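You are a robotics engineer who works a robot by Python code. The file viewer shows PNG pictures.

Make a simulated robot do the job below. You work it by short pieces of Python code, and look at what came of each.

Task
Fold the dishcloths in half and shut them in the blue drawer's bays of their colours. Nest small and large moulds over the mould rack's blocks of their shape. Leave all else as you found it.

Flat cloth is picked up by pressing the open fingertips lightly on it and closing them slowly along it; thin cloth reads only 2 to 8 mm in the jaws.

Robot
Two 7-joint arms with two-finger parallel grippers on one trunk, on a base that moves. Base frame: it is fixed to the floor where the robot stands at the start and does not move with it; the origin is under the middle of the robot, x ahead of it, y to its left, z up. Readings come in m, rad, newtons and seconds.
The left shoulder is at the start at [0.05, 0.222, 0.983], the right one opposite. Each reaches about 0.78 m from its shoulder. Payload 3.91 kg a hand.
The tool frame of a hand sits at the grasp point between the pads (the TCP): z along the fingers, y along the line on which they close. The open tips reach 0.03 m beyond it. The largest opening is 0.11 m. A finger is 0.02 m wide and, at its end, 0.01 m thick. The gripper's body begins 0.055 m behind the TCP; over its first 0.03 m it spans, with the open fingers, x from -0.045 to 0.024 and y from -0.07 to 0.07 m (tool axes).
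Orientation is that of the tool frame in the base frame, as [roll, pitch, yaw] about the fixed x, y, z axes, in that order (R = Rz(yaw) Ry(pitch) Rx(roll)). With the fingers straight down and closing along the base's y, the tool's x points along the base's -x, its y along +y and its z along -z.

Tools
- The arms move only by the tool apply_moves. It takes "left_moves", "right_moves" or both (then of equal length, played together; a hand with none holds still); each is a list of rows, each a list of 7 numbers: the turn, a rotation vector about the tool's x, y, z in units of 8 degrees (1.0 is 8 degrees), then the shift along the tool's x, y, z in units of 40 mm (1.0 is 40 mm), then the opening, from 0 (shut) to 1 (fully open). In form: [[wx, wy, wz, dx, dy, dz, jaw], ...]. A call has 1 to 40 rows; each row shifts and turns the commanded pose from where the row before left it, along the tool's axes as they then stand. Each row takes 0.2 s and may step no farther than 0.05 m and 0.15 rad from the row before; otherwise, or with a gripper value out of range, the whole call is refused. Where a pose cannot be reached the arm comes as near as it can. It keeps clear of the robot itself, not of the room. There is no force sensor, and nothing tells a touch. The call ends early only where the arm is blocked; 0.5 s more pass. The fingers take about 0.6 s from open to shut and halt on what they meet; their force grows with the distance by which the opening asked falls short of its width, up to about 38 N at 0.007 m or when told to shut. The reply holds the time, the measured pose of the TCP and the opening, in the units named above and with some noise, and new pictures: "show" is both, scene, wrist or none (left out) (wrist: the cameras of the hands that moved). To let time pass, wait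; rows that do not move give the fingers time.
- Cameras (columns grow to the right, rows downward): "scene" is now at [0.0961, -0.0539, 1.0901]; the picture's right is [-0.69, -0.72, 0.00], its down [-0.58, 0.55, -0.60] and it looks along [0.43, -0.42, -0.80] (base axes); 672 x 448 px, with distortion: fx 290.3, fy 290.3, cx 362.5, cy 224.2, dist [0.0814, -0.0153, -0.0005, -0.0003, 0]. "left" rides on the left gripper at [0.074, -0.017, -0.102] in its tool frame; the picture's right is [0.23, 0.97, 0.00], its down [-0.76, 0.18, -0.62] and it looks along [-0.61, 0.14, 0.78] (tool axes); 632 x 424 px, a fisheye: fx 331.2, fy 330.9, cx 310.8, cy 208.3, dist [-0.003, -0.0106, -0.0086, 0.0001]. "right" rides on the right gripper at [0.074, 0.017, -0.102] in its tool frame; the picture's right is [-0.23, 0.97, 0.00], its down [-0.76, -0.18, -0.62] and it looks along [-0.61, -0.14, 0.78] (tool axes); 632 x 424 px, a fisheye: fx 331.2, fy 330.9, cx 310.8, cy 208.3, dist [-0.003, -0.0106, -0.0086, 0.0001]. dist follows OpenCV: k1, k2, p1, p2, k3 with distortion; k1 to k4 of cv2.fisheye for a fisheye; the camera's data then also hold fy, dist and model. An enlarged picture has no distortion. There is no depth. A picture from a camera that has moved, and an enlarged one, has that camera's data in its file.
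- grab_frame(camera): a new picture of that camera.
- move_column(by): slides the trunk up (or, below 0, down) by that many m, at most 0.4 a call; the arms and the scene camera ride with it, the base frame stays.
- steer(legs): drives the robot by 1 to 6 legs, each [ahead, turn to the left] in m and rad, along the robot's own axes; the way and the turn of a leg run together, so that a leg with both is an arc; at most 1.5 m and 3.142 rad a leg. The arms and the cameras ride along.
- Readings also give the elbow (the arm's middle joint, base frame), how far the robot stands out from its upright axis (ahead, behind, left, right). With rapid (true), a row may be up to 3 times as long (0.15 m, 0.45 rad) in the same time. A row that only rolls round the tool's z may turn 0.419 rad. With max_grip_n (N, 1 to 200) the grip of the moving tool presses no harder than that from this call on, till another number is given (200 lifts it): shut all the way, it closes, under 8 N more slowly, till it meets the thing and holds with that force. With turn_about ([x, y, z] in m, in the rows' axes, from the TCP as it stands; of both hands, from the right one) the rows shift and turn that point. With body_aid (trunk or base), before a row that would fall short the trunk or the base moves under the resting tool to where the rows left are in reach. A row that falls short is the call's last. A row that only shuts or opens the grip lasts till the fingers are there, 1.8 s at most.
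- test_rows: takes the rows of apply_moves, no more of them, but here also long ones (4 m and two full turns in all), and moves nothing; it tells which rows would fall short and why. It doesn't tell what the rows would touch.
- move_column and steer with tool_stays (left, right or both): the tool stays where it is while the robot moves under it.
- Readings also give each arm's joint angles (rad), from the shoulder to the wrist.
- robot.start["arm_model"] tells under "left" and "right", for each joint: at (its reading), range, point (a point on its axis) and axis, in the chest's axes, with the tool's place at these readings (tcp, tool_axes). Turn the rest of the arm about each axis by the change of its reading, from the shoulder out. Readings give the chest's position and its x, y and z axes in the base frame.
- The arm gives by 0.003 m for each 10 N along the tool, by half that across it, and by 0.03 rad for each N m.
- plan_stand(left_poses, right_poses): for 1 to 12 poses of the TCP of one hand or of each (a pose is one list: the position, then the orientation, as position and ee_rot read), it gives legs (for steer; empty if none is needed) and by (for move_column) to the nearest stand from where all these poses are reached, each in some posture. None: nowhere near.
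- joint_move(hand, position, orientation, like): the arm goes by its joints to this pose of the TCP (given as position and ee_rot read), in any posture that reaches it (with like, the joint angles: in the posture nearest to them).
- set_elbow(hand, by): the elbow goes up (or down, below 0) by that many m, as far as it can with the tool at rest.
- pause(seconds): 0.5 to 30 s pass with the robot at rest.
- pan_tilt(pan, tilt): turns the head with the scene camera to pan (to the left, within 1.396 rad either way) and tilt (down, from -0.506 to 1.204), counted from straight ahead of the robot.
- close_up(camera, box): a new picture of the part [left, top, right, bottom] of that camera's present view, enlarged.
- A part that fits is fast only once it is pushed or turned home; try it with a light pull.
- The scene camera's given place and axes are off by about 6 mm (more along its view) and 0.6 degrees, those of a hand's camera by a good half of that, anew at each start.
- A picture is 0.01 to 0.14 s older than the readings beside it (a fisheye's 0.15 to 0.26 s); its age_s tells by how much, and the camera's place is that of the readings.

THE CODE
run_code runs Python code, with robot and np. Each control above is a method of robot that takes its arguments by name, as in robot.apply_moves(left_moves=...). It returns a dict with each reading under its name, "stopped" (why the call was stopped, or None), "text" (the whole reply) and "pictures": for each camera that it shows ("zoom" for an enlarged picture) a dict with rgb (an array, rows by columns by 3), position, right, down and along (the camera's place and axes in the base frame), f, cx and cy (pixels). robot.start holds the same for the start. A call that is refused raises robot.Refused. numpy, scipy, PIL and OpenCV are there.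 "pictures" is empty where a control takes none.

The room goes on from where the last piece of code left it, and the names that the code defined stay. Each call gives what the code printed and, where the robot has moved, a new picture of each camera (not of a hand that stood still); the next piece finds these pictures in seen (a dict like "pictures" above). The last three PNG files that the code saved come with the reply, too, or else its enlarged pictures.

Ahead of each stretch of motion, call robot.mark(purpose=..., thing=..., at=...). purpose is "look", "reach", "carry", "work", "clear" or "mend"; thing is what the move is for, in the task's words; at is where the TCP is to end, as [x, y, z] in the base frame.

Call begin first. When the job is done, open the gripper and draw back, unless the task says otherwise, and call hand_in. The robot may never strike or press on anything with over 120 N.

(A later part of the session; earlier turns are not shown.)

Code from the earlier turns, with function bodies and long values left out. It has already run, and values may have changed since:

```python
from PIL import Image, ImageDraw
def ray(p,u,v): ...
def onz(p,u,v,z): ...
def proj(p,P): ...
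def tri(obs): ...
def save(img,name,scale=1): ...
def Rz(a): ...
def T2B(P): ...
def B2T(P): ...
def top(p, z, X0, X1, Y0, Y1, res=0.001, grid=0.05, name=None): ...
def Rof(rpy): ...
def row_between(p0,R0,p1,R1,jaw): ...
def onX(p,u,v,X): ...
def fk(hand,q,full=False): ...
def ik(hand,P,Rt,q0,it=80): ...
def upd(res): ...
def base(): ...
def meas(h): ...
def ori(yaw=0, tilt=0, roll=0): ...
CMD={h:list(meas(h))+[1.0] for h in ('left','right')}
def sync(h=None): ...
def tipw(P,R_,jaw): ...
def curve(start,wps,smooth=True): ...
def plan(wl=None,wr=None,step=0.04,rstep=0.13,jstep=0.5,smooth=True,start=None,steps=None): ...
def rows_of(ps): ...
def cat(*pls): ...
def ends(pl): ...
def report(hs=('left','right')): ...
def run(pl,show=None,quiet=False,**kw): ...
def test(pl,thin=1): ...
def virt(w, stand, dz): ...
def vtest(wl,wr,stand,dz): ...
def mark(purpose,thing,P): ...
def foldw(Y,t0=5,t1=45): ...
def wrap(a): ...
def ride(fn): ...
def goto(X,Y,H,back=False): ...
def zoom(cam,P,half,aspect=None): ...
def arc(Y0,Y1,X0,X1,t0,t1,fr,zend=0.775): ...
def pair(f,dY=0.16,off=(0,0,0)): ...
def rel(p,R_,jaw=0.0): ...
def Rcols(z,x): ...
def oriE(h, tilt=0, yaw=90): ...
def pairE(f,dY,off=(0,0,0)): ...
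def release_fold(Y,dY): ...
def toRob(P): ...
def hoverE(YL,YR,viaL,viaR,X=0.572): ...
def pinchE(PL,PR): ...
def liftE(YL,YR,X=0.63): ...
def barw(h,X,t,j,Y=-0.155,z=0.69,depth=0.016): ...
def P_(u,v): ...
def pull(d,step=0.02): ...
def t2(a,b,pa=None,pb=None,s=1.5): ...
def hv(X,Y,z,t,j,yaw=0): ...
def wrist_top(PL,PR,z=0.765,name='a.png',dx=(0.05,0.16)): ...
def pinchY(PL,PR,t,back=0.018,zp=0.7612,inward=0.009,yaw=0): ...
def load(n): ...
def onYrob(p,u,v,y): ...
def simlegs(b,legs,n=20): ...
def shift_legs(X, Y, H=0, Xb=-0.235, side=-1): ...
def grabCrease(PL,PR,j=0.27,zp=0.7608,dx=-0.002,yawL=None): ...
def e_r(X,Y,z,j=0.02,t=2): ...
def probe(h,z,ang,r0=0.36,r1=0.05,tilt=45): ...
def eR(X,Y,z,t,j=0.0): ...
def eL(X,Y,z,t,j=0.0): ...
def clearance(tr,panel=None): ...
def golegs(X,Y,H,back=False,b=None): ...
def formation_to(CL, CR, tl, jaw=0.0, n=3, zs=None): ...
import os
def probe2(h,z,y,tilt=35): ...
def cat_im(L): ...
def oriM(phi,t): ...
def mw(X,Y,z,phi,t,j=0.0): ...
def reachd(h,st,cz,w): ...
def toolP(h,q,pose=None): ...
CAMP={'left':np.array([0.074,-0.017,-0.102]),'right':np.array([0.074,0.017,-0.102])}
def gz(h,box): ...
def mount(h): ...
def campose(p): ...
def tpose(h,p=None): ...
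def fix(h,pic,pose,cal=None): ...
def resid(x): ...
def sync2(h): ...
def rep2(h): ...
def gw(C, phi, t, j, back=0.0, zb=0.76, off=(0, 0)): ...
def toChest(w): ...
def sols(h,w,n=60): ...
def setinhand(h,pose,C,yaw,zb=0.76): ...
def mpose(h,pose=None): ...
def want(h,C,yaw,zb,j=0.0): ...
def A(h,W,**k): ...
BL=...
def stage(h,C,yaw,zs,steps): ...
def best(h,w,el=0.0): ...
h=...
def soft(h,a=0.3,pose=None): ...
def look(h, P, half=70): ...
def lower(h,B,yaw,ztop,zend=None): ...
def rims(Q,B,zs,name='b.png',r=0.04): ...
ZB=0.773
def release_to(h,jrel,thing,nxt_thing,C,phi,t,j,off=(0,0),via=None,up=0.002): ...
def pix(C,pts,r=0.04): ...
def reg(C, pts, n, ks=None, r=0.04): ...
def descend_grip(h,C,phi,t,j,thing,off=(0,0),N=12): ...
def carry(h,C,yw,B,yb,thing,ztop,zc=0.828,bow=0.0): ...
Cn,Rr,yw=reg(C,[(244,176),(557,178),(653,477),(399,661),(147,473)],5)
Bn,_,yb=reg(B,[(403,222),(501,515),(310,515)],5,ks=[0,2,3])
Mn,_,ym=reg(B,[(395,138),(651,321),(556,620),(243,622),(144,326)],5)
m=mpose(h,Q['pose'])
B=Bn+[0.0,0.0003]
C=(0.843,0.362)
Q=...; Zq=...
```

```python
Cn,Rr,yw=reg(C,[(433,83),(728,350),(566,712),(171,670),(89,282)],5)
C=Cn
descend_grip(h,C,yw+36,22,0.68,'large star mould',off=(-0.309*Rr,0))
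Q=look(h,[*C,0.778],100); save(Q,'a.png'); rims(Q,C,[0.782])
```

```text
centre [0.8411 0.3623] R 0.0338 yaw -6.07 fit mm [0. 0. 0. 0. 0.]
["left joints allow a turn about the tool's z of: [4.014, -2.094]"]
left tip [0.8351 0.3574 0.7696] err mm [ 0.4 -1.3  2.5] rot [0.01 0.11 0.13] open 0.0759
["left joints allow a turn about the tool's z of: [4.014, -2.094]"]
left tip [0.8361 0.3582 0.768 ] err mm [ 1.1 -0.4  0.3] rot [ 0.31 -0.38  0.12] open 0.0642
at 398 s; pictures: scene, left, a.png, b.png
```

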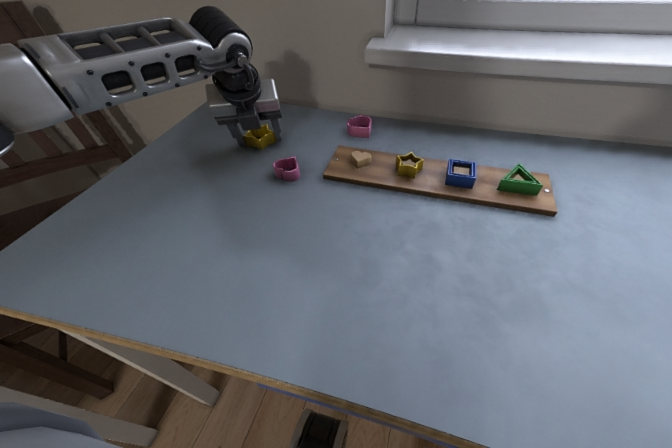

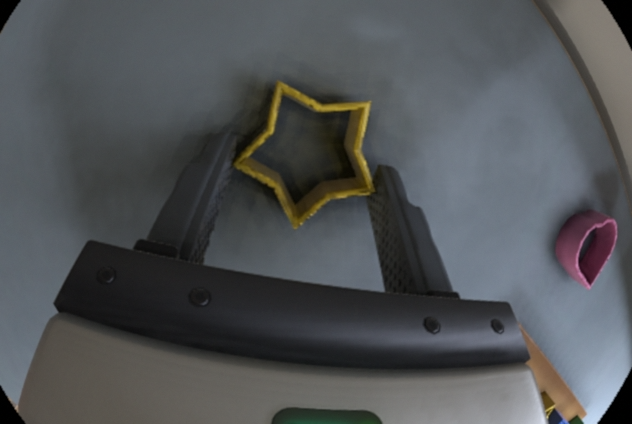

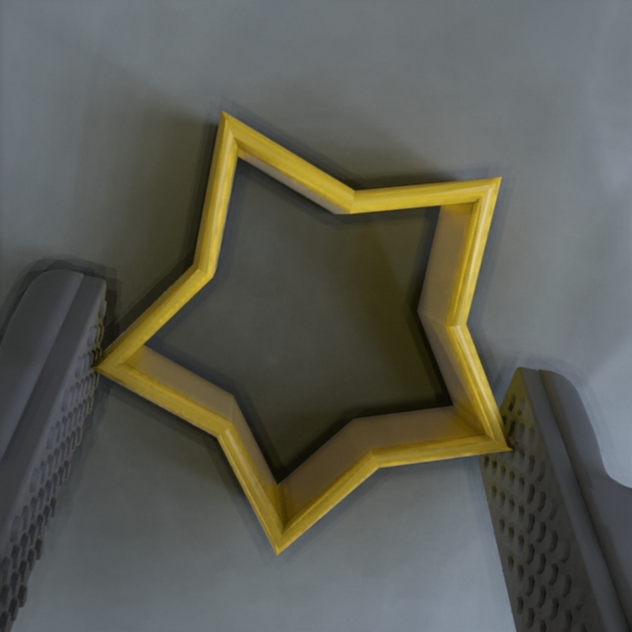

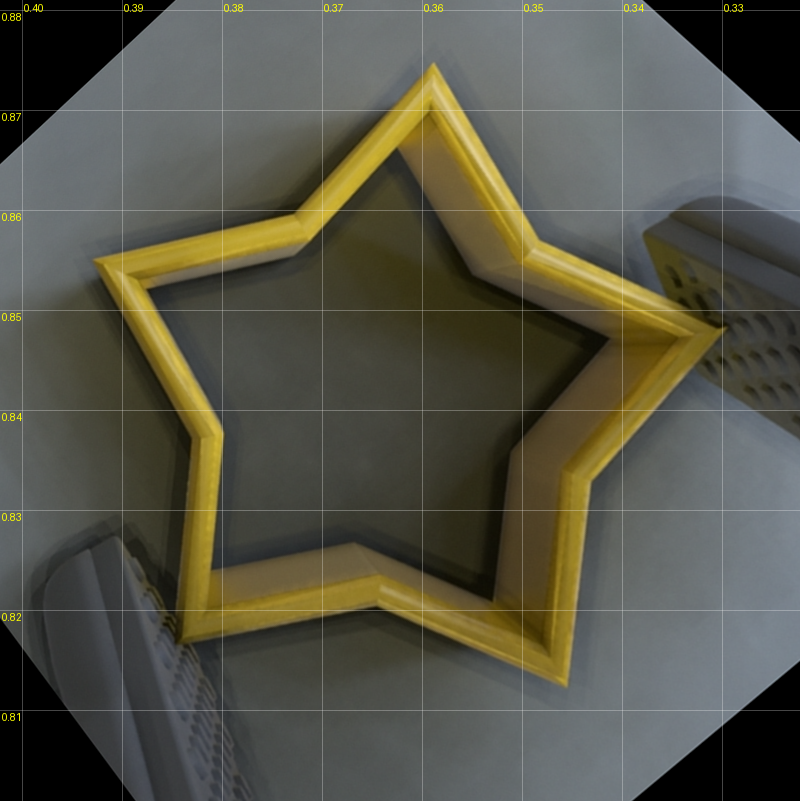

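```python
Cn,Rr,yw=reg(C,[(433,62),(728,328),(568,687),(177,645),(93,259)],5)
setinhand(h,Q['pose'],Cn,yw)
B=BL['star']
Q=carry(h,Cn,yw,B,0.25,'large star mould over the small one on the star block',ZB+0.0225,zc=0.828)
```

```text
centre [0.8414 0.3623] R 0.0335 yaw -5.97 fit mm [0.2 0.2 0.1 0.2 0.1]
["left joints allow a turn about the tool's z of: [4.712, -1.396]"]
left tip [0.8016 0.0336 0.8115] err mm [-0.1 -0.2 -2.6] rot [ 0.03 -0.04  0.04] open 0.0642
mould [0.8078 0.0383 0.8057] 0.26 [-0.01 -0.01]
at 401 s; pictures: scene, left, a.png, b.png
```

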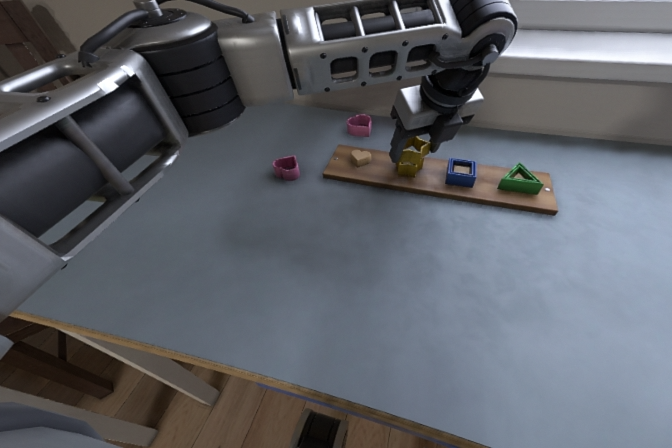

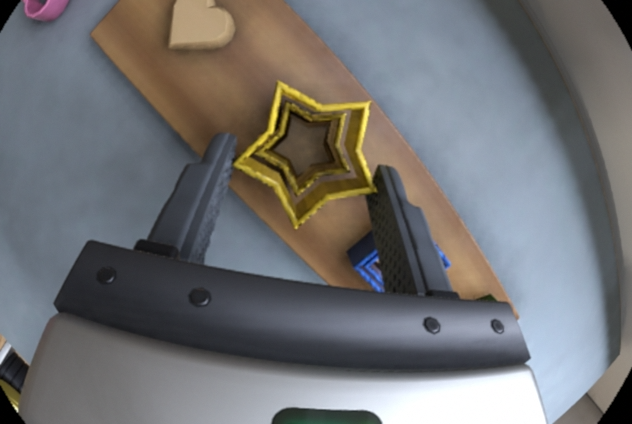

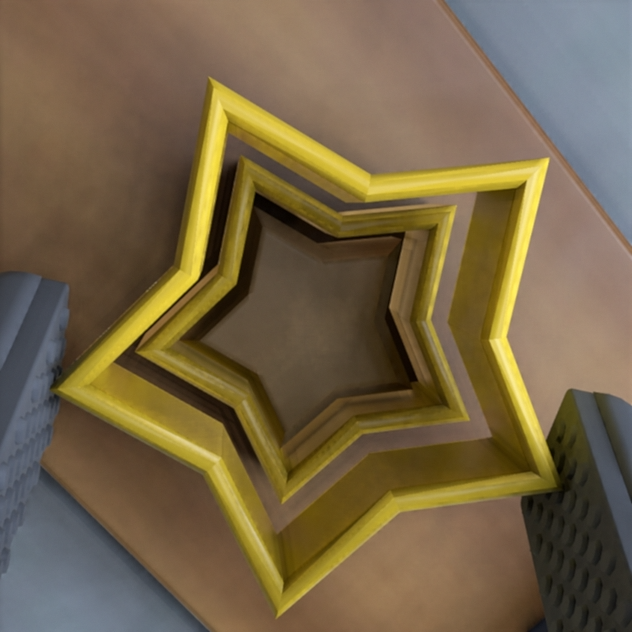

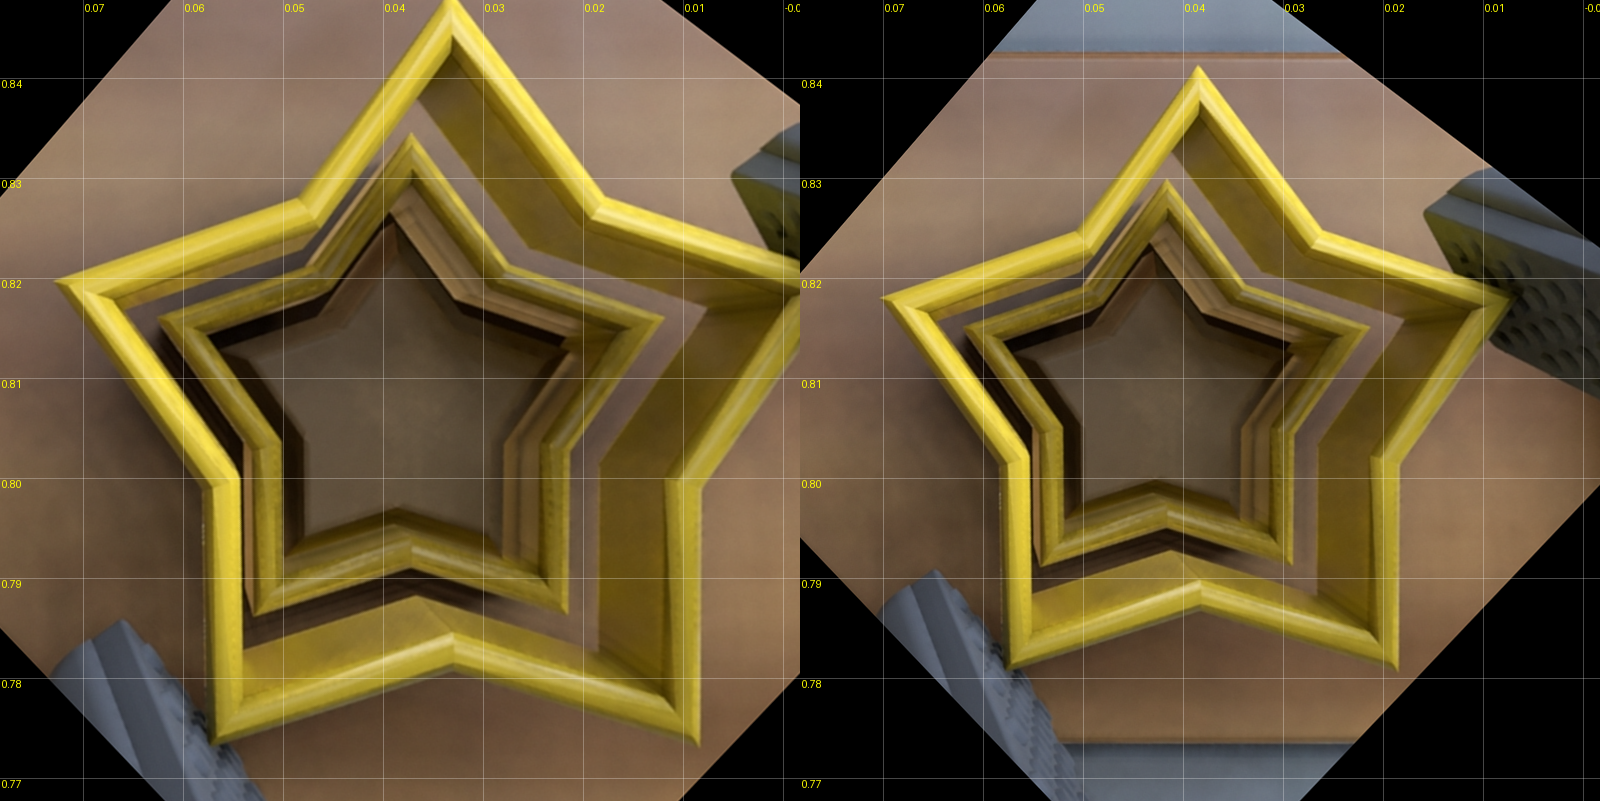

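```python
Bn,_,yb=reg(B,[(411,131),(665,317),(568,614),(255,615),(158,317)],5)
Mn,_,ym=reg(B,[(398,64),(717,298),(599,671),(206,671),(80,297)],5)
m=mpose(h,Q['pose']); print((Mn-m[0][:2])*1000,ym-m[1])
setinhand(h,Q['pose'],Mn,ym,zb=m[0][2])
B=Bn+[0.0,0.0003]
lower(h,B,yb,ZB+0.0225,zend=ZB-0.0005)
Q=look(h,[*B,0.79],100); rims(Q,B,[ZB+0.022])
Zq=zoom('scene',[*B,0.785],56); save(Zq,'c.png')
```

```text
centre [0.8079 0.0372] R 0.0267 yaw 0.05 fit mm [0.1 0.1 0.1 0.  0.1]
centre [0.8078 0.0384] R 0.0335 yaw 0.21 fit mm [0.1 0.3 0.1 0.2 0.1]
[-0.0078  0.0635] -0.057140420977775275
["left joints allow a turn about the tool's z of: [4.712, -1.571]"]
left tip [0.8026 0.0323 0.7796] err mm [ 0.8 -0.6 -0.4] rot [ 0.01 -0.16  0.21] open 0.0642
at 403 s; pictures: scene, left, b.png, c.png
```

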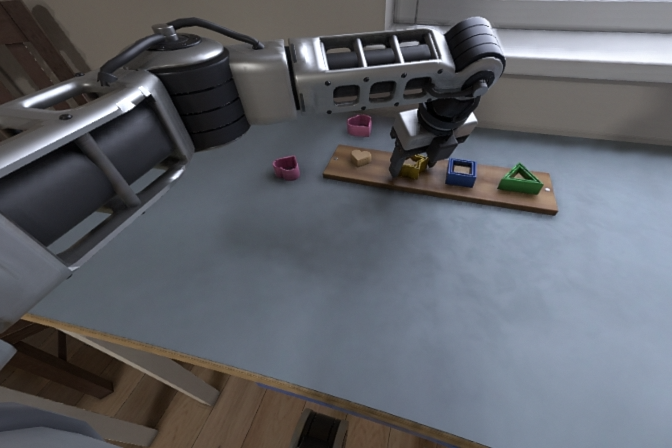

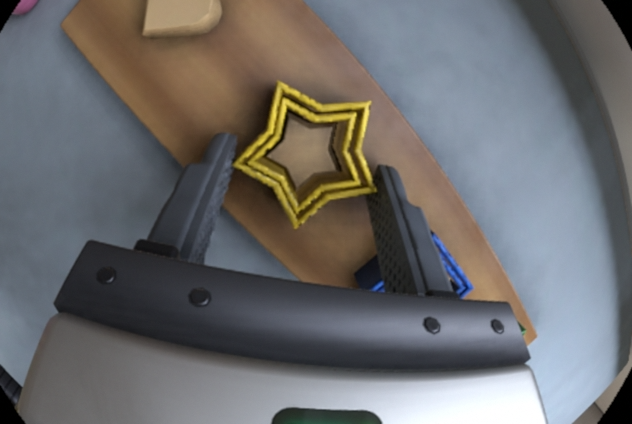

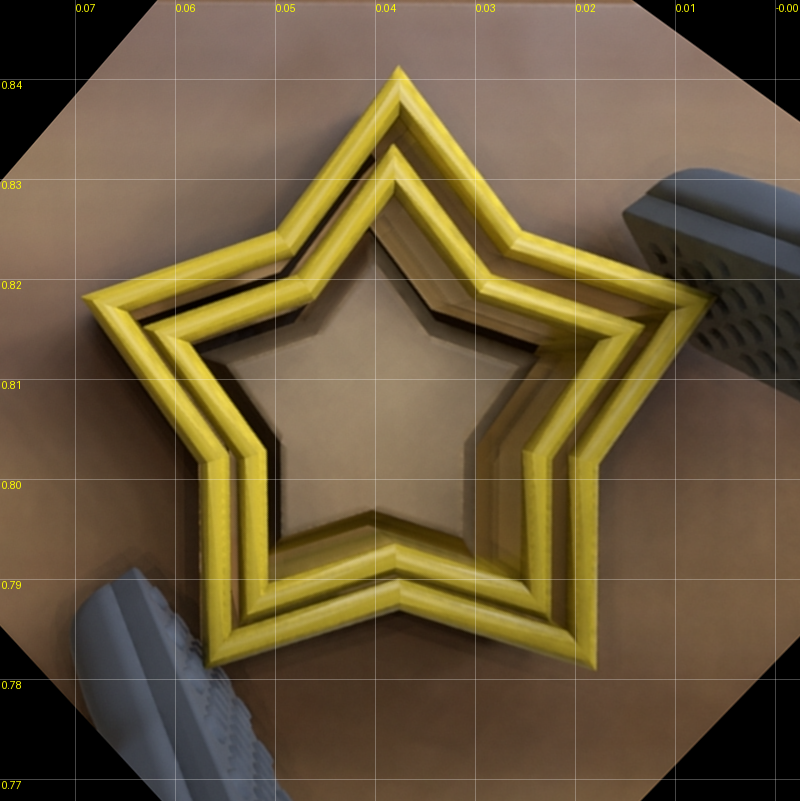

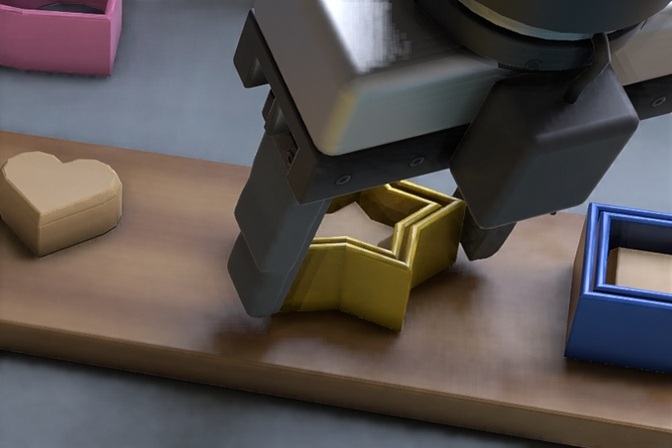

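```python
C=(0.753,0.262); BH=np.array([0.8075,0.131])
def yawpath(C,p0,B,p1,t,n=5):
    C=np.array(C);B=np.array(B)
    return [gw(C+(B-C)*s,p0+(p1-p0)*s,t,0,zb=0.825) for s in np.linspace(0,1,n)]
for p0,p1 in ((122,-45),(32,-135),(-58,135),(77,-90)):
    for t in (10,16,22):
        W=[gw(BL['star'],36,22,0.6,back=0.05,zb=ZB),gw((0.78,0.15),(36+p0)/2,t,0.6,zb=0.83),gw(C,p0,t,0.6,back=0.045),gw(C,p0,t,0.6)]+yawpath(C,p0,BH,p1,t)+[gw(BH,p1,t,0,zb=ZB),gw(BH,p1,t,0,zb=ZB,back=0.04)]
        tt=robot.test_rows(left_moves=rows_of([tuple(CMD[h])]+W))['text']; print(p0,p1,t,tt[:150])
```

```text
122 -45 10 every row is in reach
122 -45 16 every row is in reach
122 -45 22 every row is in reach
32 -135 10 every row is in reach
32 -135 16 every row is in reach
32 -135 22 every row is in reach
-58 135 10 every row is in reach
-58 135 16 every row is in reach
-58 135 22 left hand would fall short: row 10, 11 (row 10: the arm is stretched; short by 0.036 m and 0.017 rad; no clear posture reaches the last pose from here
77 -90 10 every row is in reach
77 -90 16 every row is in reach
77 -90 22 every row is in reach
at 403 s; pictures: scene
```

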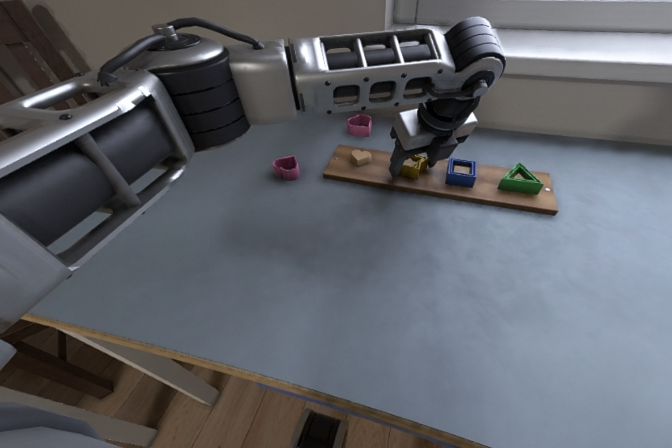

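```python
C=(0.753,0.262)
if release_to(h,0.67,'large star mould','small heart mould',C,122,20,0.56,off=(-0.003,0),up=0.0):
    Q=look(h,[*C,0.775],80); save(Q,'a.png'); rims(Q,C,[0.782])
    Zq=zoom('scene',[*BL['star'],0.785],56); save(Zq,'c.png')
```

```text
["left joints allow a turn about the tool's z of: [4.712, -1.571]"]
["left joints allow a turn about the tool's z of: [5.76, -0.175]"]
left tip [0.7628 0.2501 0.8089] err mm [ 1.6  1.  -0.2] rot [ 0.31 -0.08  0.13] open 0.0659
at 410 s; pictures: scene, left, a.png, b.png, c.png
```

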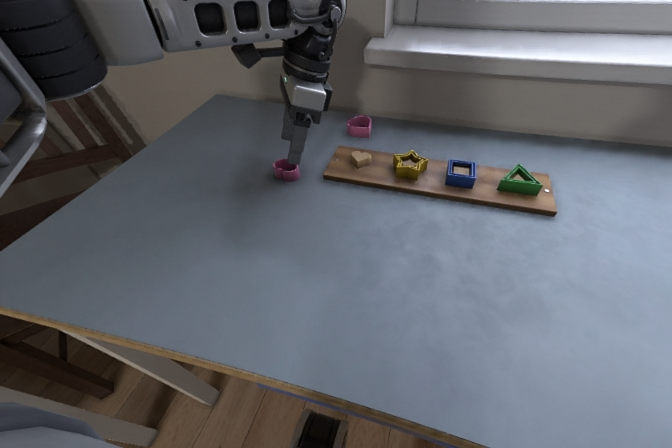

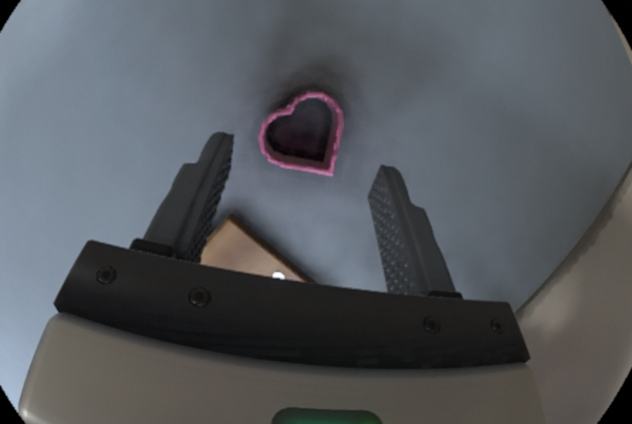

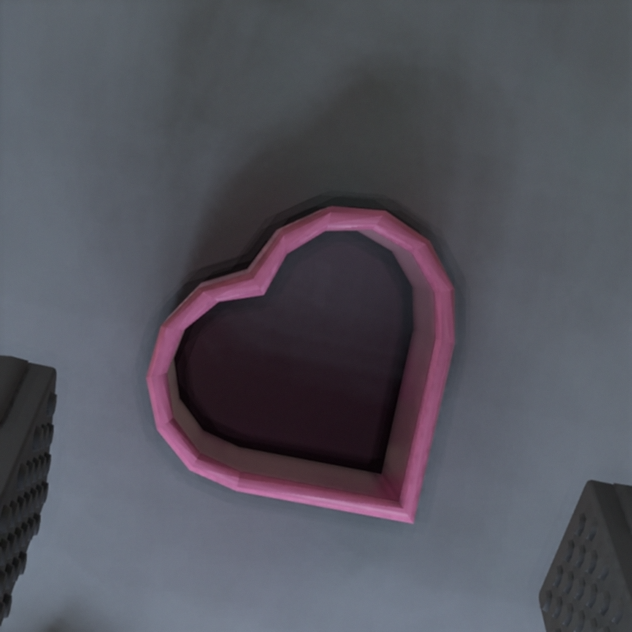

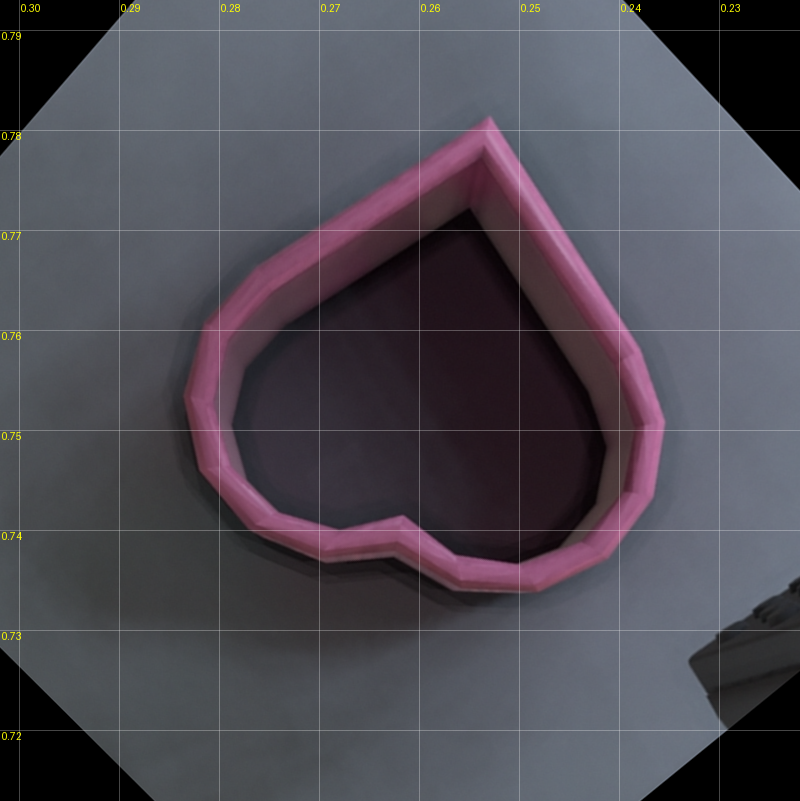

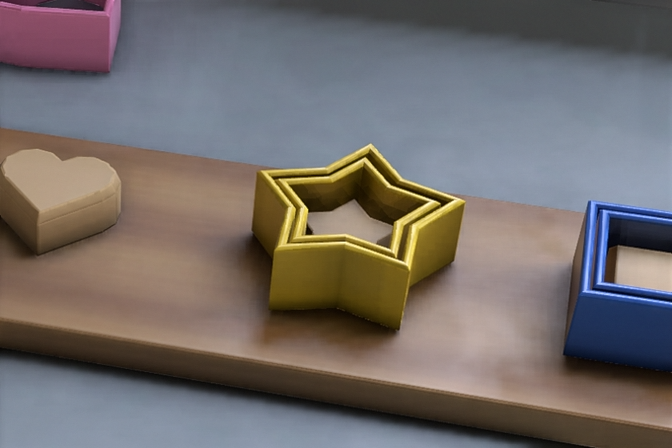

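```python
def heart(C,pts,r=0.04):
    # pts: {index: pixel}; 0 is the point, 7 the notch, k and 14-k mirror each other (clockwise in the picture)
    P={k:pix(C,[v],r)[0] for k,v in pts.items()}; d=np.zeros(2)
    if 7 in P: v=P[0]-P[7]; d+=v*np.linalg.norm(v)
    mids=[P[k] for k in (0,7) if k in P]
    for k in range(1,7):
        if k in P and 14-k in P:
            v=P[14-k]-P[k]; d+=np.array([v[1],-v[0]])*np.linalg.norm(v); mids.append((P[k]+P[14-k])/2)
    a=d/np.linalg.norm(d); n=np.array([-a[1],a[0]]); lat=np.mean([m@n for m in mids]); P0=a*(P[0]@a)+n*lat
    ws=[(P[k]-P0)@(-a+s*n)/np.sqrt(2) for k,s in ((4,-1),(10,1)) if k in P]; w=np.mean(ws)
    G=P0-a*w/np.sqrt(2); yaw=np.degrees(np.arctan2(a[1],a[0]))
    print('G',G.round(4),'w',np.round(ws,4),'yaw',round(yaw,2),'off axis mm',np.round([(m@n-lat)*1000 for m in mids],1)); return G,w,yaw
G,w_,yw=heart(C,dict(enumerate([(490,115),(639,347),(665,422),(653,496),(608,556),(536,591),(455,589),(396,553),(326,560),(254,528),(201,470),(184,398),(205,324),(257,266)])))
C=G
descend_grip(h,C,yw+135,20,0.50,'small heart mould',off=(0.015-w_/2,0))
Q=look(h,[*C,0.778],90); save(Q,'a.png'); rims(Q,C,[0.782])
```

```text
G [0.7514 0.2595] w [0.0435 0.0435] yaw -12.03 off axis mm [-0.1  0.   0.1 -0.1  0.   0.  -0.   0.1]
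["left joints allow a turn about the tool's z of: [5.76, -0.175]"]
left tip [0.7533 0.2573 0.7673] err mm [-0.3  0.9  0.6] rot [ 0.1  -0.05 -0.18] open 0.0548
["left joints allow a turn about the tool's z of: [5.76, -0.175]"]
left tip [0.7532 0.2572 0.7674] err mm [-0.2  0.6  0.6] rot [ 0.08 -0.05 -0.16] open 0.0439
at 413 s; pictures: scene, left, a.png, b.png
```

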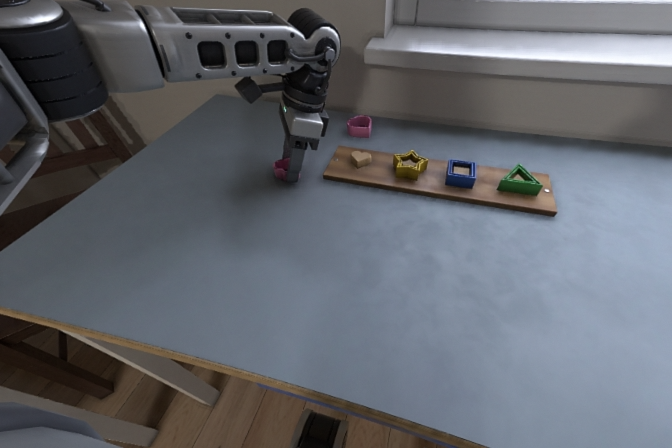

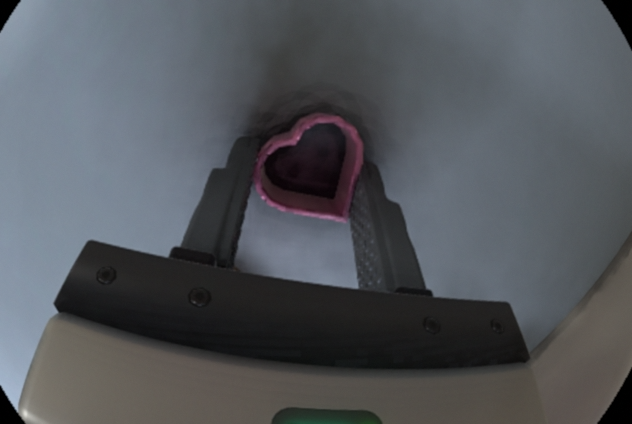

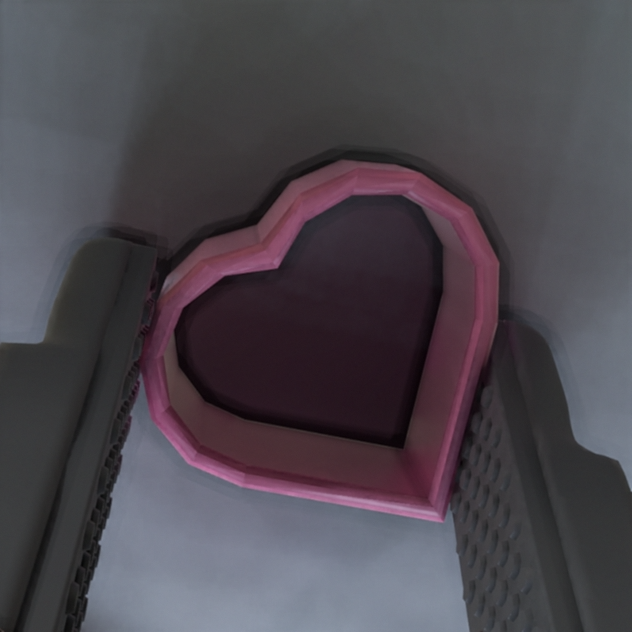

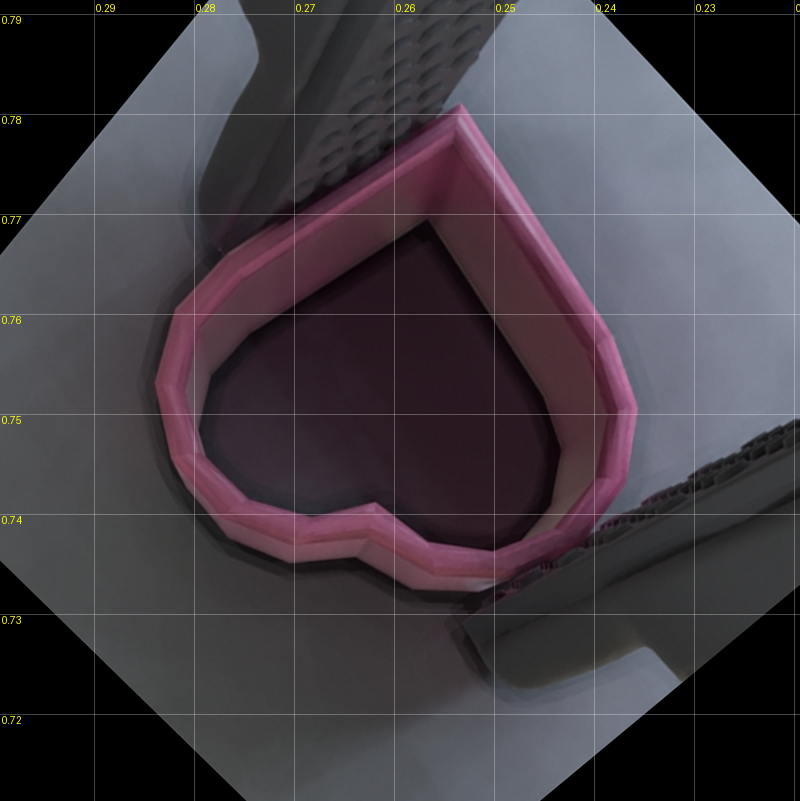

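```python
G,w_,yw=heart(C,{0:(461,103),1:(611,334),2:(637,409),3:(625,483),4:(580,543),7:(368,537),10:(173,457),11:(155,385),12:(176,311),13:(228,253)})
setinhand(h,Q['pose'],G,yw)
B=np.array([0.8115,0.1315])
Q=carry(h,G,yw,B,-179.8,'small heart mould over the heart block',0.789,zc=0.815)
```

```text
G [0.7511 0.2598] w [0.0434 0.0434] yaw -11.95 off axis mm [-0.1  0.1  0.1 -0.1  0.  -0. ]
["left joints allow a turn about the tool's z of: [2.967, -2.967]"]
left tip [0.8085 0.1322 0.8065] err mm [-0.  -2.  -0.3] rot [ 0.14  0.13 -0.14] open 0.0436
mould [0.8115 0.1309 0.7999] -179.84 [ 0.04 -0.04]
at 418 s; pictures: scene, left, a.png, b.png
```

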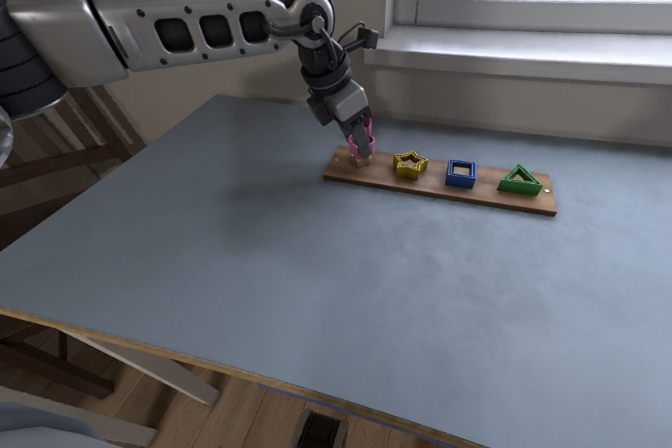

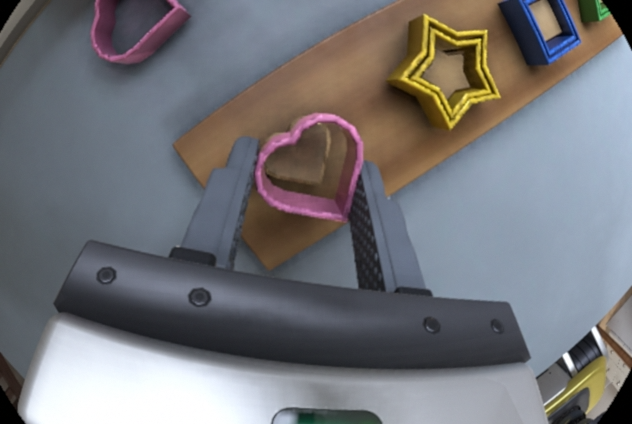

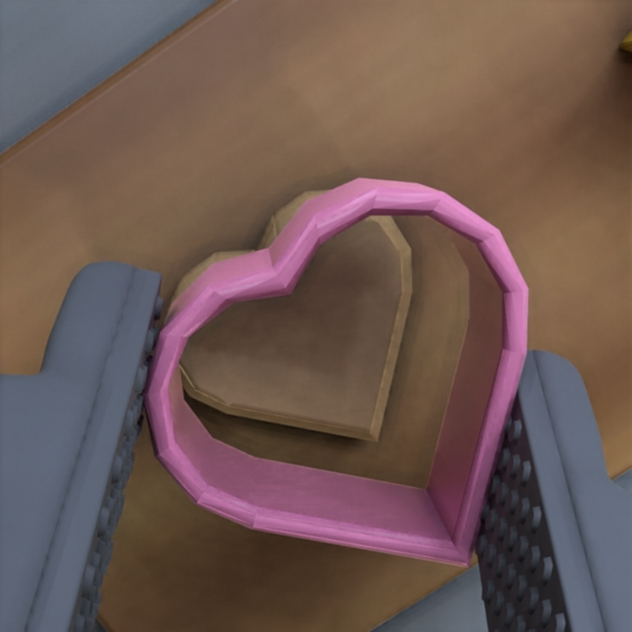

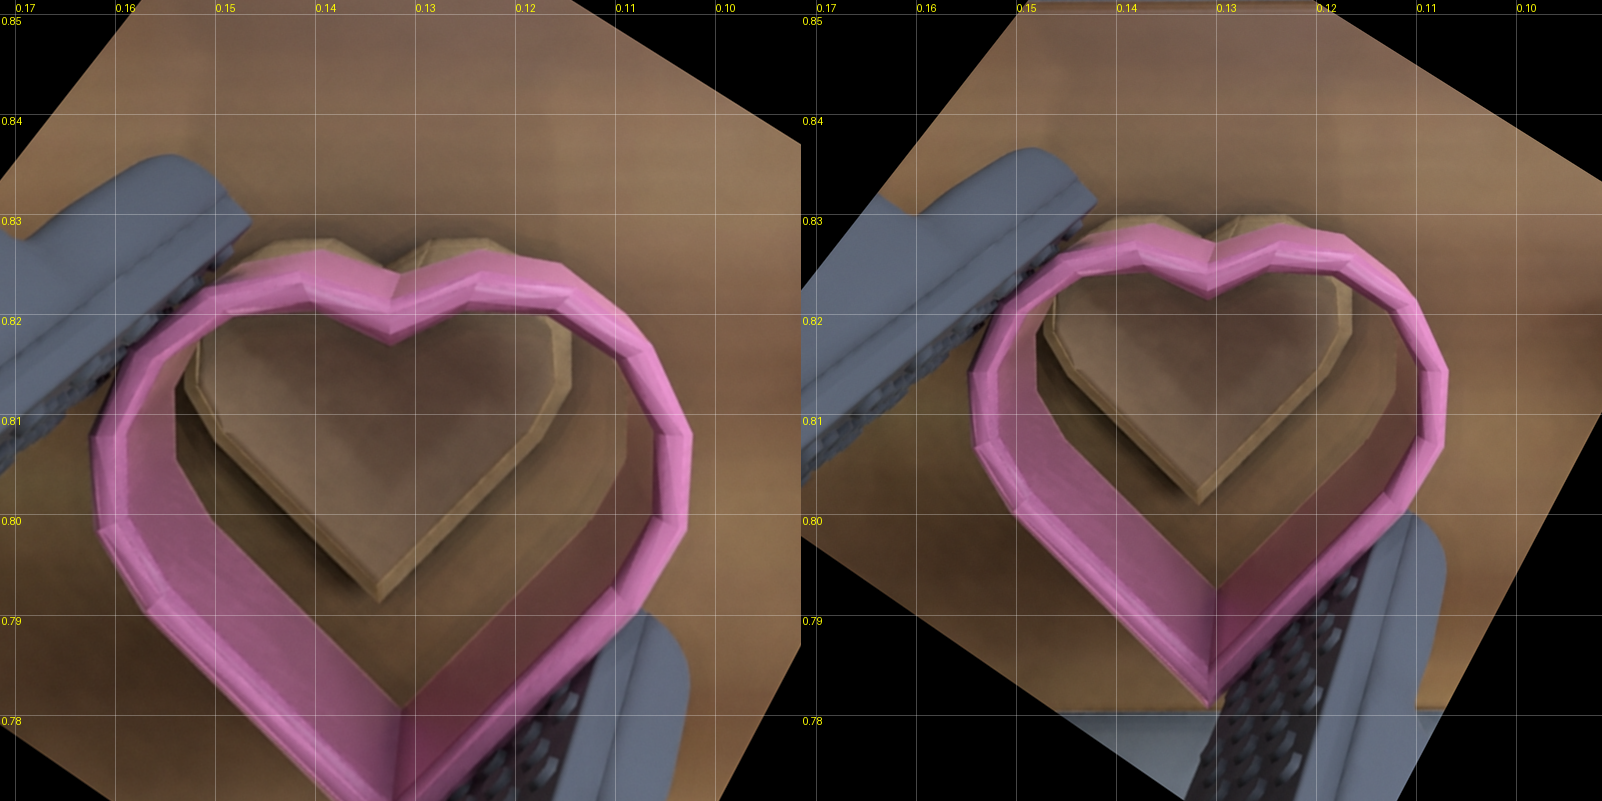

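```python
B=np.array([0.8154,0.1338]); BL['heart']=B
lower(h,B,-179.8,0.789,zend=ZB-0.0005)
Q=look(h,[*B,0.79],90); rims(Q,B,[ZB+0.022])
Zq=zoom('scene',[*B,0.785],56); save(Zq,'c.png')
```

```text
["left joints allow a turn about the tool's z of: [2.967, -2.967]"]
left tip [0.8138 0.1364 0.7791] err mm [ 1.4 -0.1 -0.2] rot [ 0.05  0.16 -0.12] open 0.0436
at 420 s; pictures: scene, left, b.png, c.png
```

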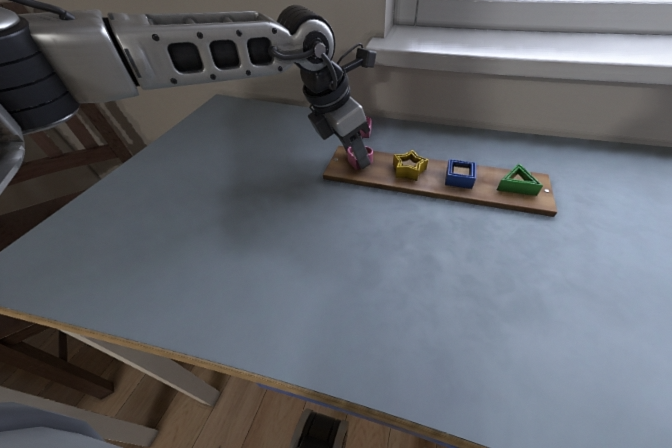

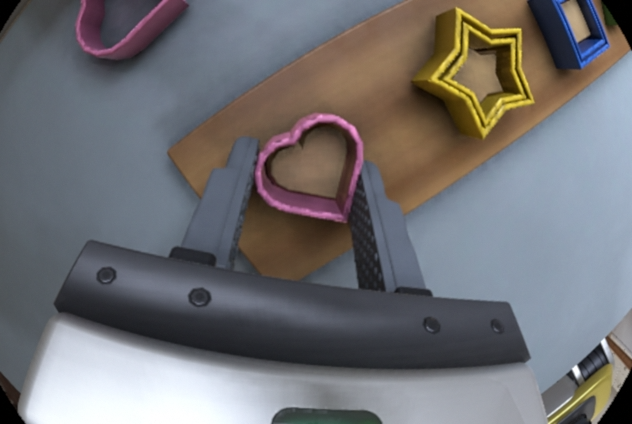

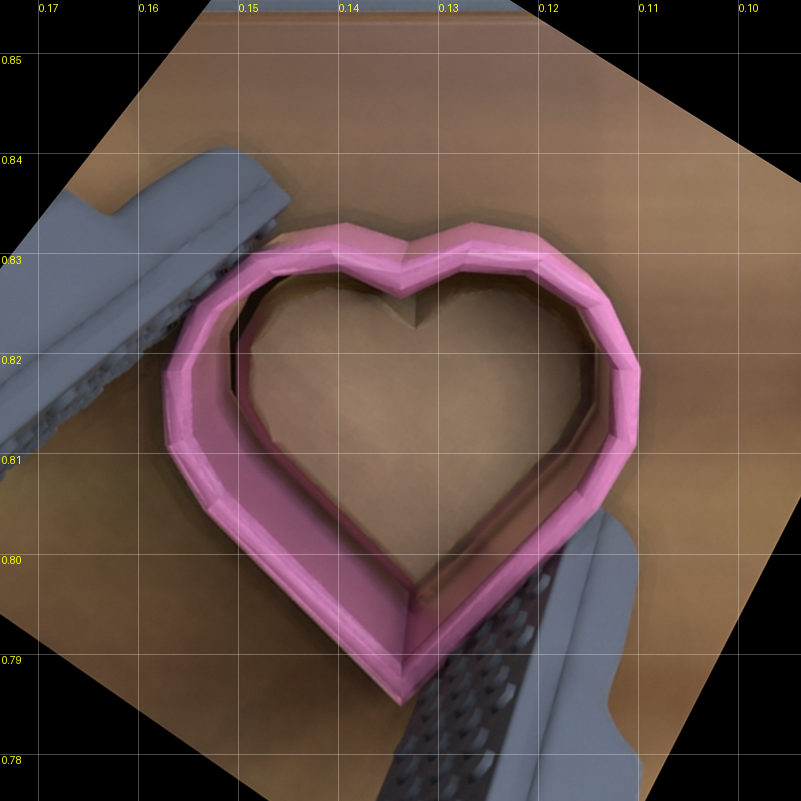

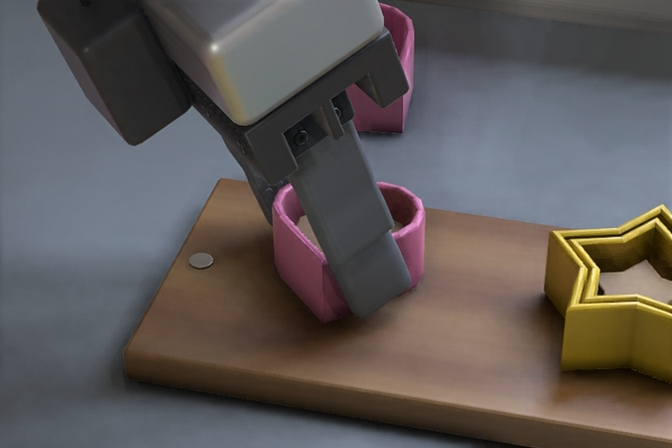

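```python
sc=sorted(f[:-5] for f in os.listdir('pics') if f.endswith('_scene.json'))
cand=[(n,B2T(load(n)['position']).round(3)) for n in sc[-75:]]
last=None
for n,p in cand:
    if last is None or np.linalg.norm(p-last)>0.02: print(n,p)
    last=p
now=robot.grab_frame(camera='scene')['pictures']['scene']
def crop(p,u,v,r=50,s=6):
    im=Image.fromarray(p['rgb']).crop((u-r,v-r,u+r,v+r)).resize((2*r*s,2*r*s),Image.BICUBIC); return np.array(im)
old=[load(n) for n,p in cand if abs(p[0]-0.19)<0.03 and p[2]<1.13]
far=[load(n) for n,p in cand if p[0]<0.05 and p[2]<1.13]
print(len(old),len(far))
save(cat_im([crop(now,380,55),crop(old[-1],400,50),crop(far[-1],310,50)]),'a.png')
```

```text
576_scene [ 0.029 -0.017  1.276]
582_scene [0.026 0.342 1.275]
608_scene [0.096 0.341 1.275]
618_scene [0.096 0.341 1.222]
634_scene [0.033 0.266 1.216]
732_scene [0.033 0.265 1.118]
733_scene [0.218 0.01  1.119]
741_scene [0.358 0.009 1.119]
5 1
at 420 s; pictures: a.png
```

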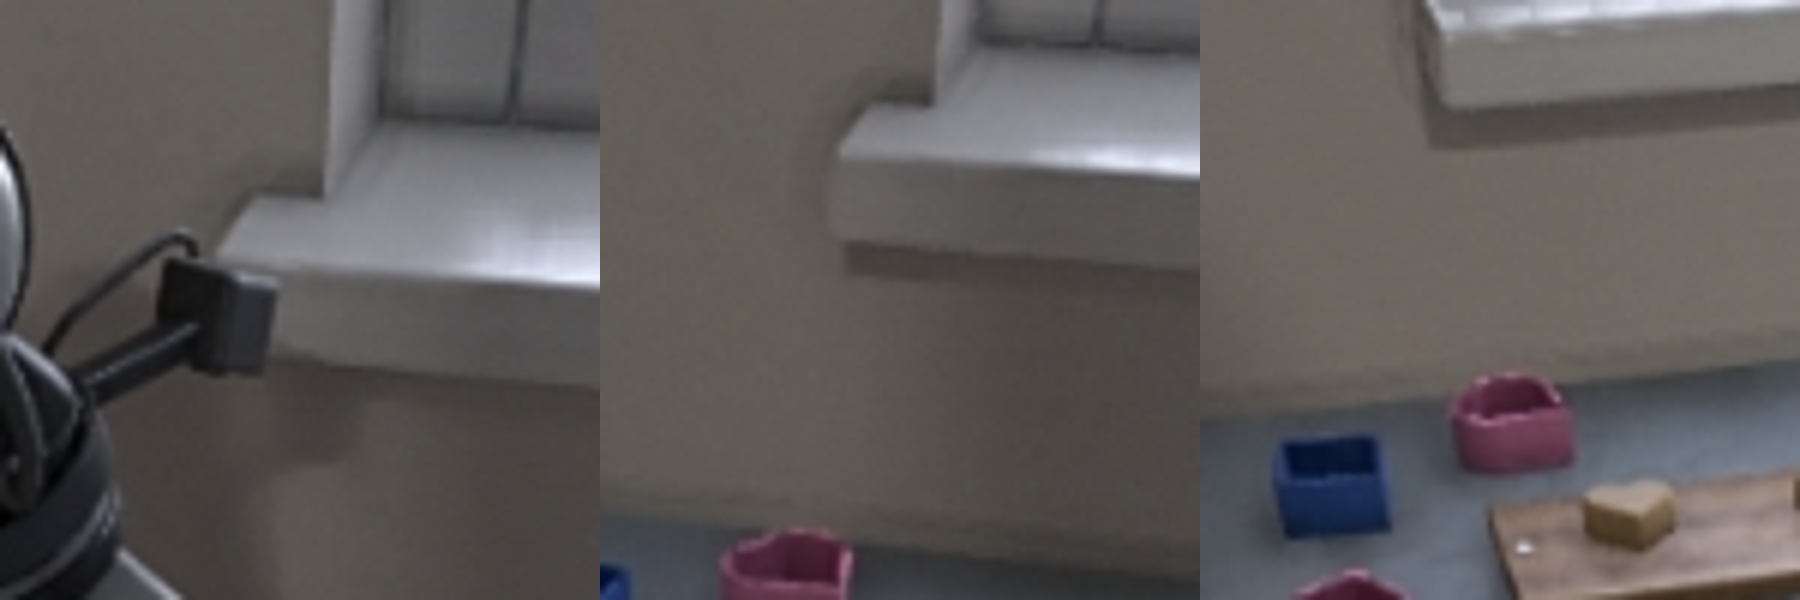

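```python
pt=lambda u0,v0,x,y:(u0-50+x/6-0.5,v0-50+y/6-0.5)
for obs in ([(now,*pt(380,55,216,256)),(old[-1],*pt(400,50,238,153)),(far[-1],*pt(310,50,240,38))],[(old[-1],*pt(400,50,235,236)),(far[-1],*pt(310,50,245,106))]):
    X,res_=tri(obs); print(B2T(X).round(3),res_)
for t in (25,28):
    w=gw((0.938,0.172),7.5,t,0.6,off=(-0.008,0)); print(t,'camera',(w[0]+w[1]@CAMP['left']).round(3),reachd('left',base(),1.005,w))
```

```text
[0.993 0.165 0.903] [0.0025, 0.0013, 0.0038]
[0.999 0.165 0.875] [0.001, 0.001]
25 camera [0.942 0.19  0.918] 0.5551294625238767
28 camera [0.935 0.189 0.919] 0.5456979129256532
at 420 s; pictures: none, as the robot has not moved
```

```python
rep2(h)
C=(0.938,0.172)
if release_to(h,0.50,'small heart mould','large heart mould',C,7.5,28,0.62,off=(-0.008,0),up=0.0):
    Q=look(h,[*C,0.775],80); save(Q,'a.png'); rims(Q,C,[0.782])
    Zq=zoom('scene',[*BL['heart'],0.785],56); save(Zq,'c.png')
```

```text
left tip [0.8138 0.1364 0.7791] err mm [ 1.4 -0.1 -0.2] rot [ 0.05  0.16 -0.12] open 0.0436
["left joints allow a turn about the tool's z of: [2.967, -2.967]"]
["left joints allow a turn about the tool's z of: [3.84, -2.094]"]
left tip [0.9145 0.1677 0.8096] err mm [ 1.6 -1.   1.8] rot [ 0.02 -0.17  0.15] open 0.0684
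at 425 s; pictures: scene, left, a.png, b.png, c.png
```

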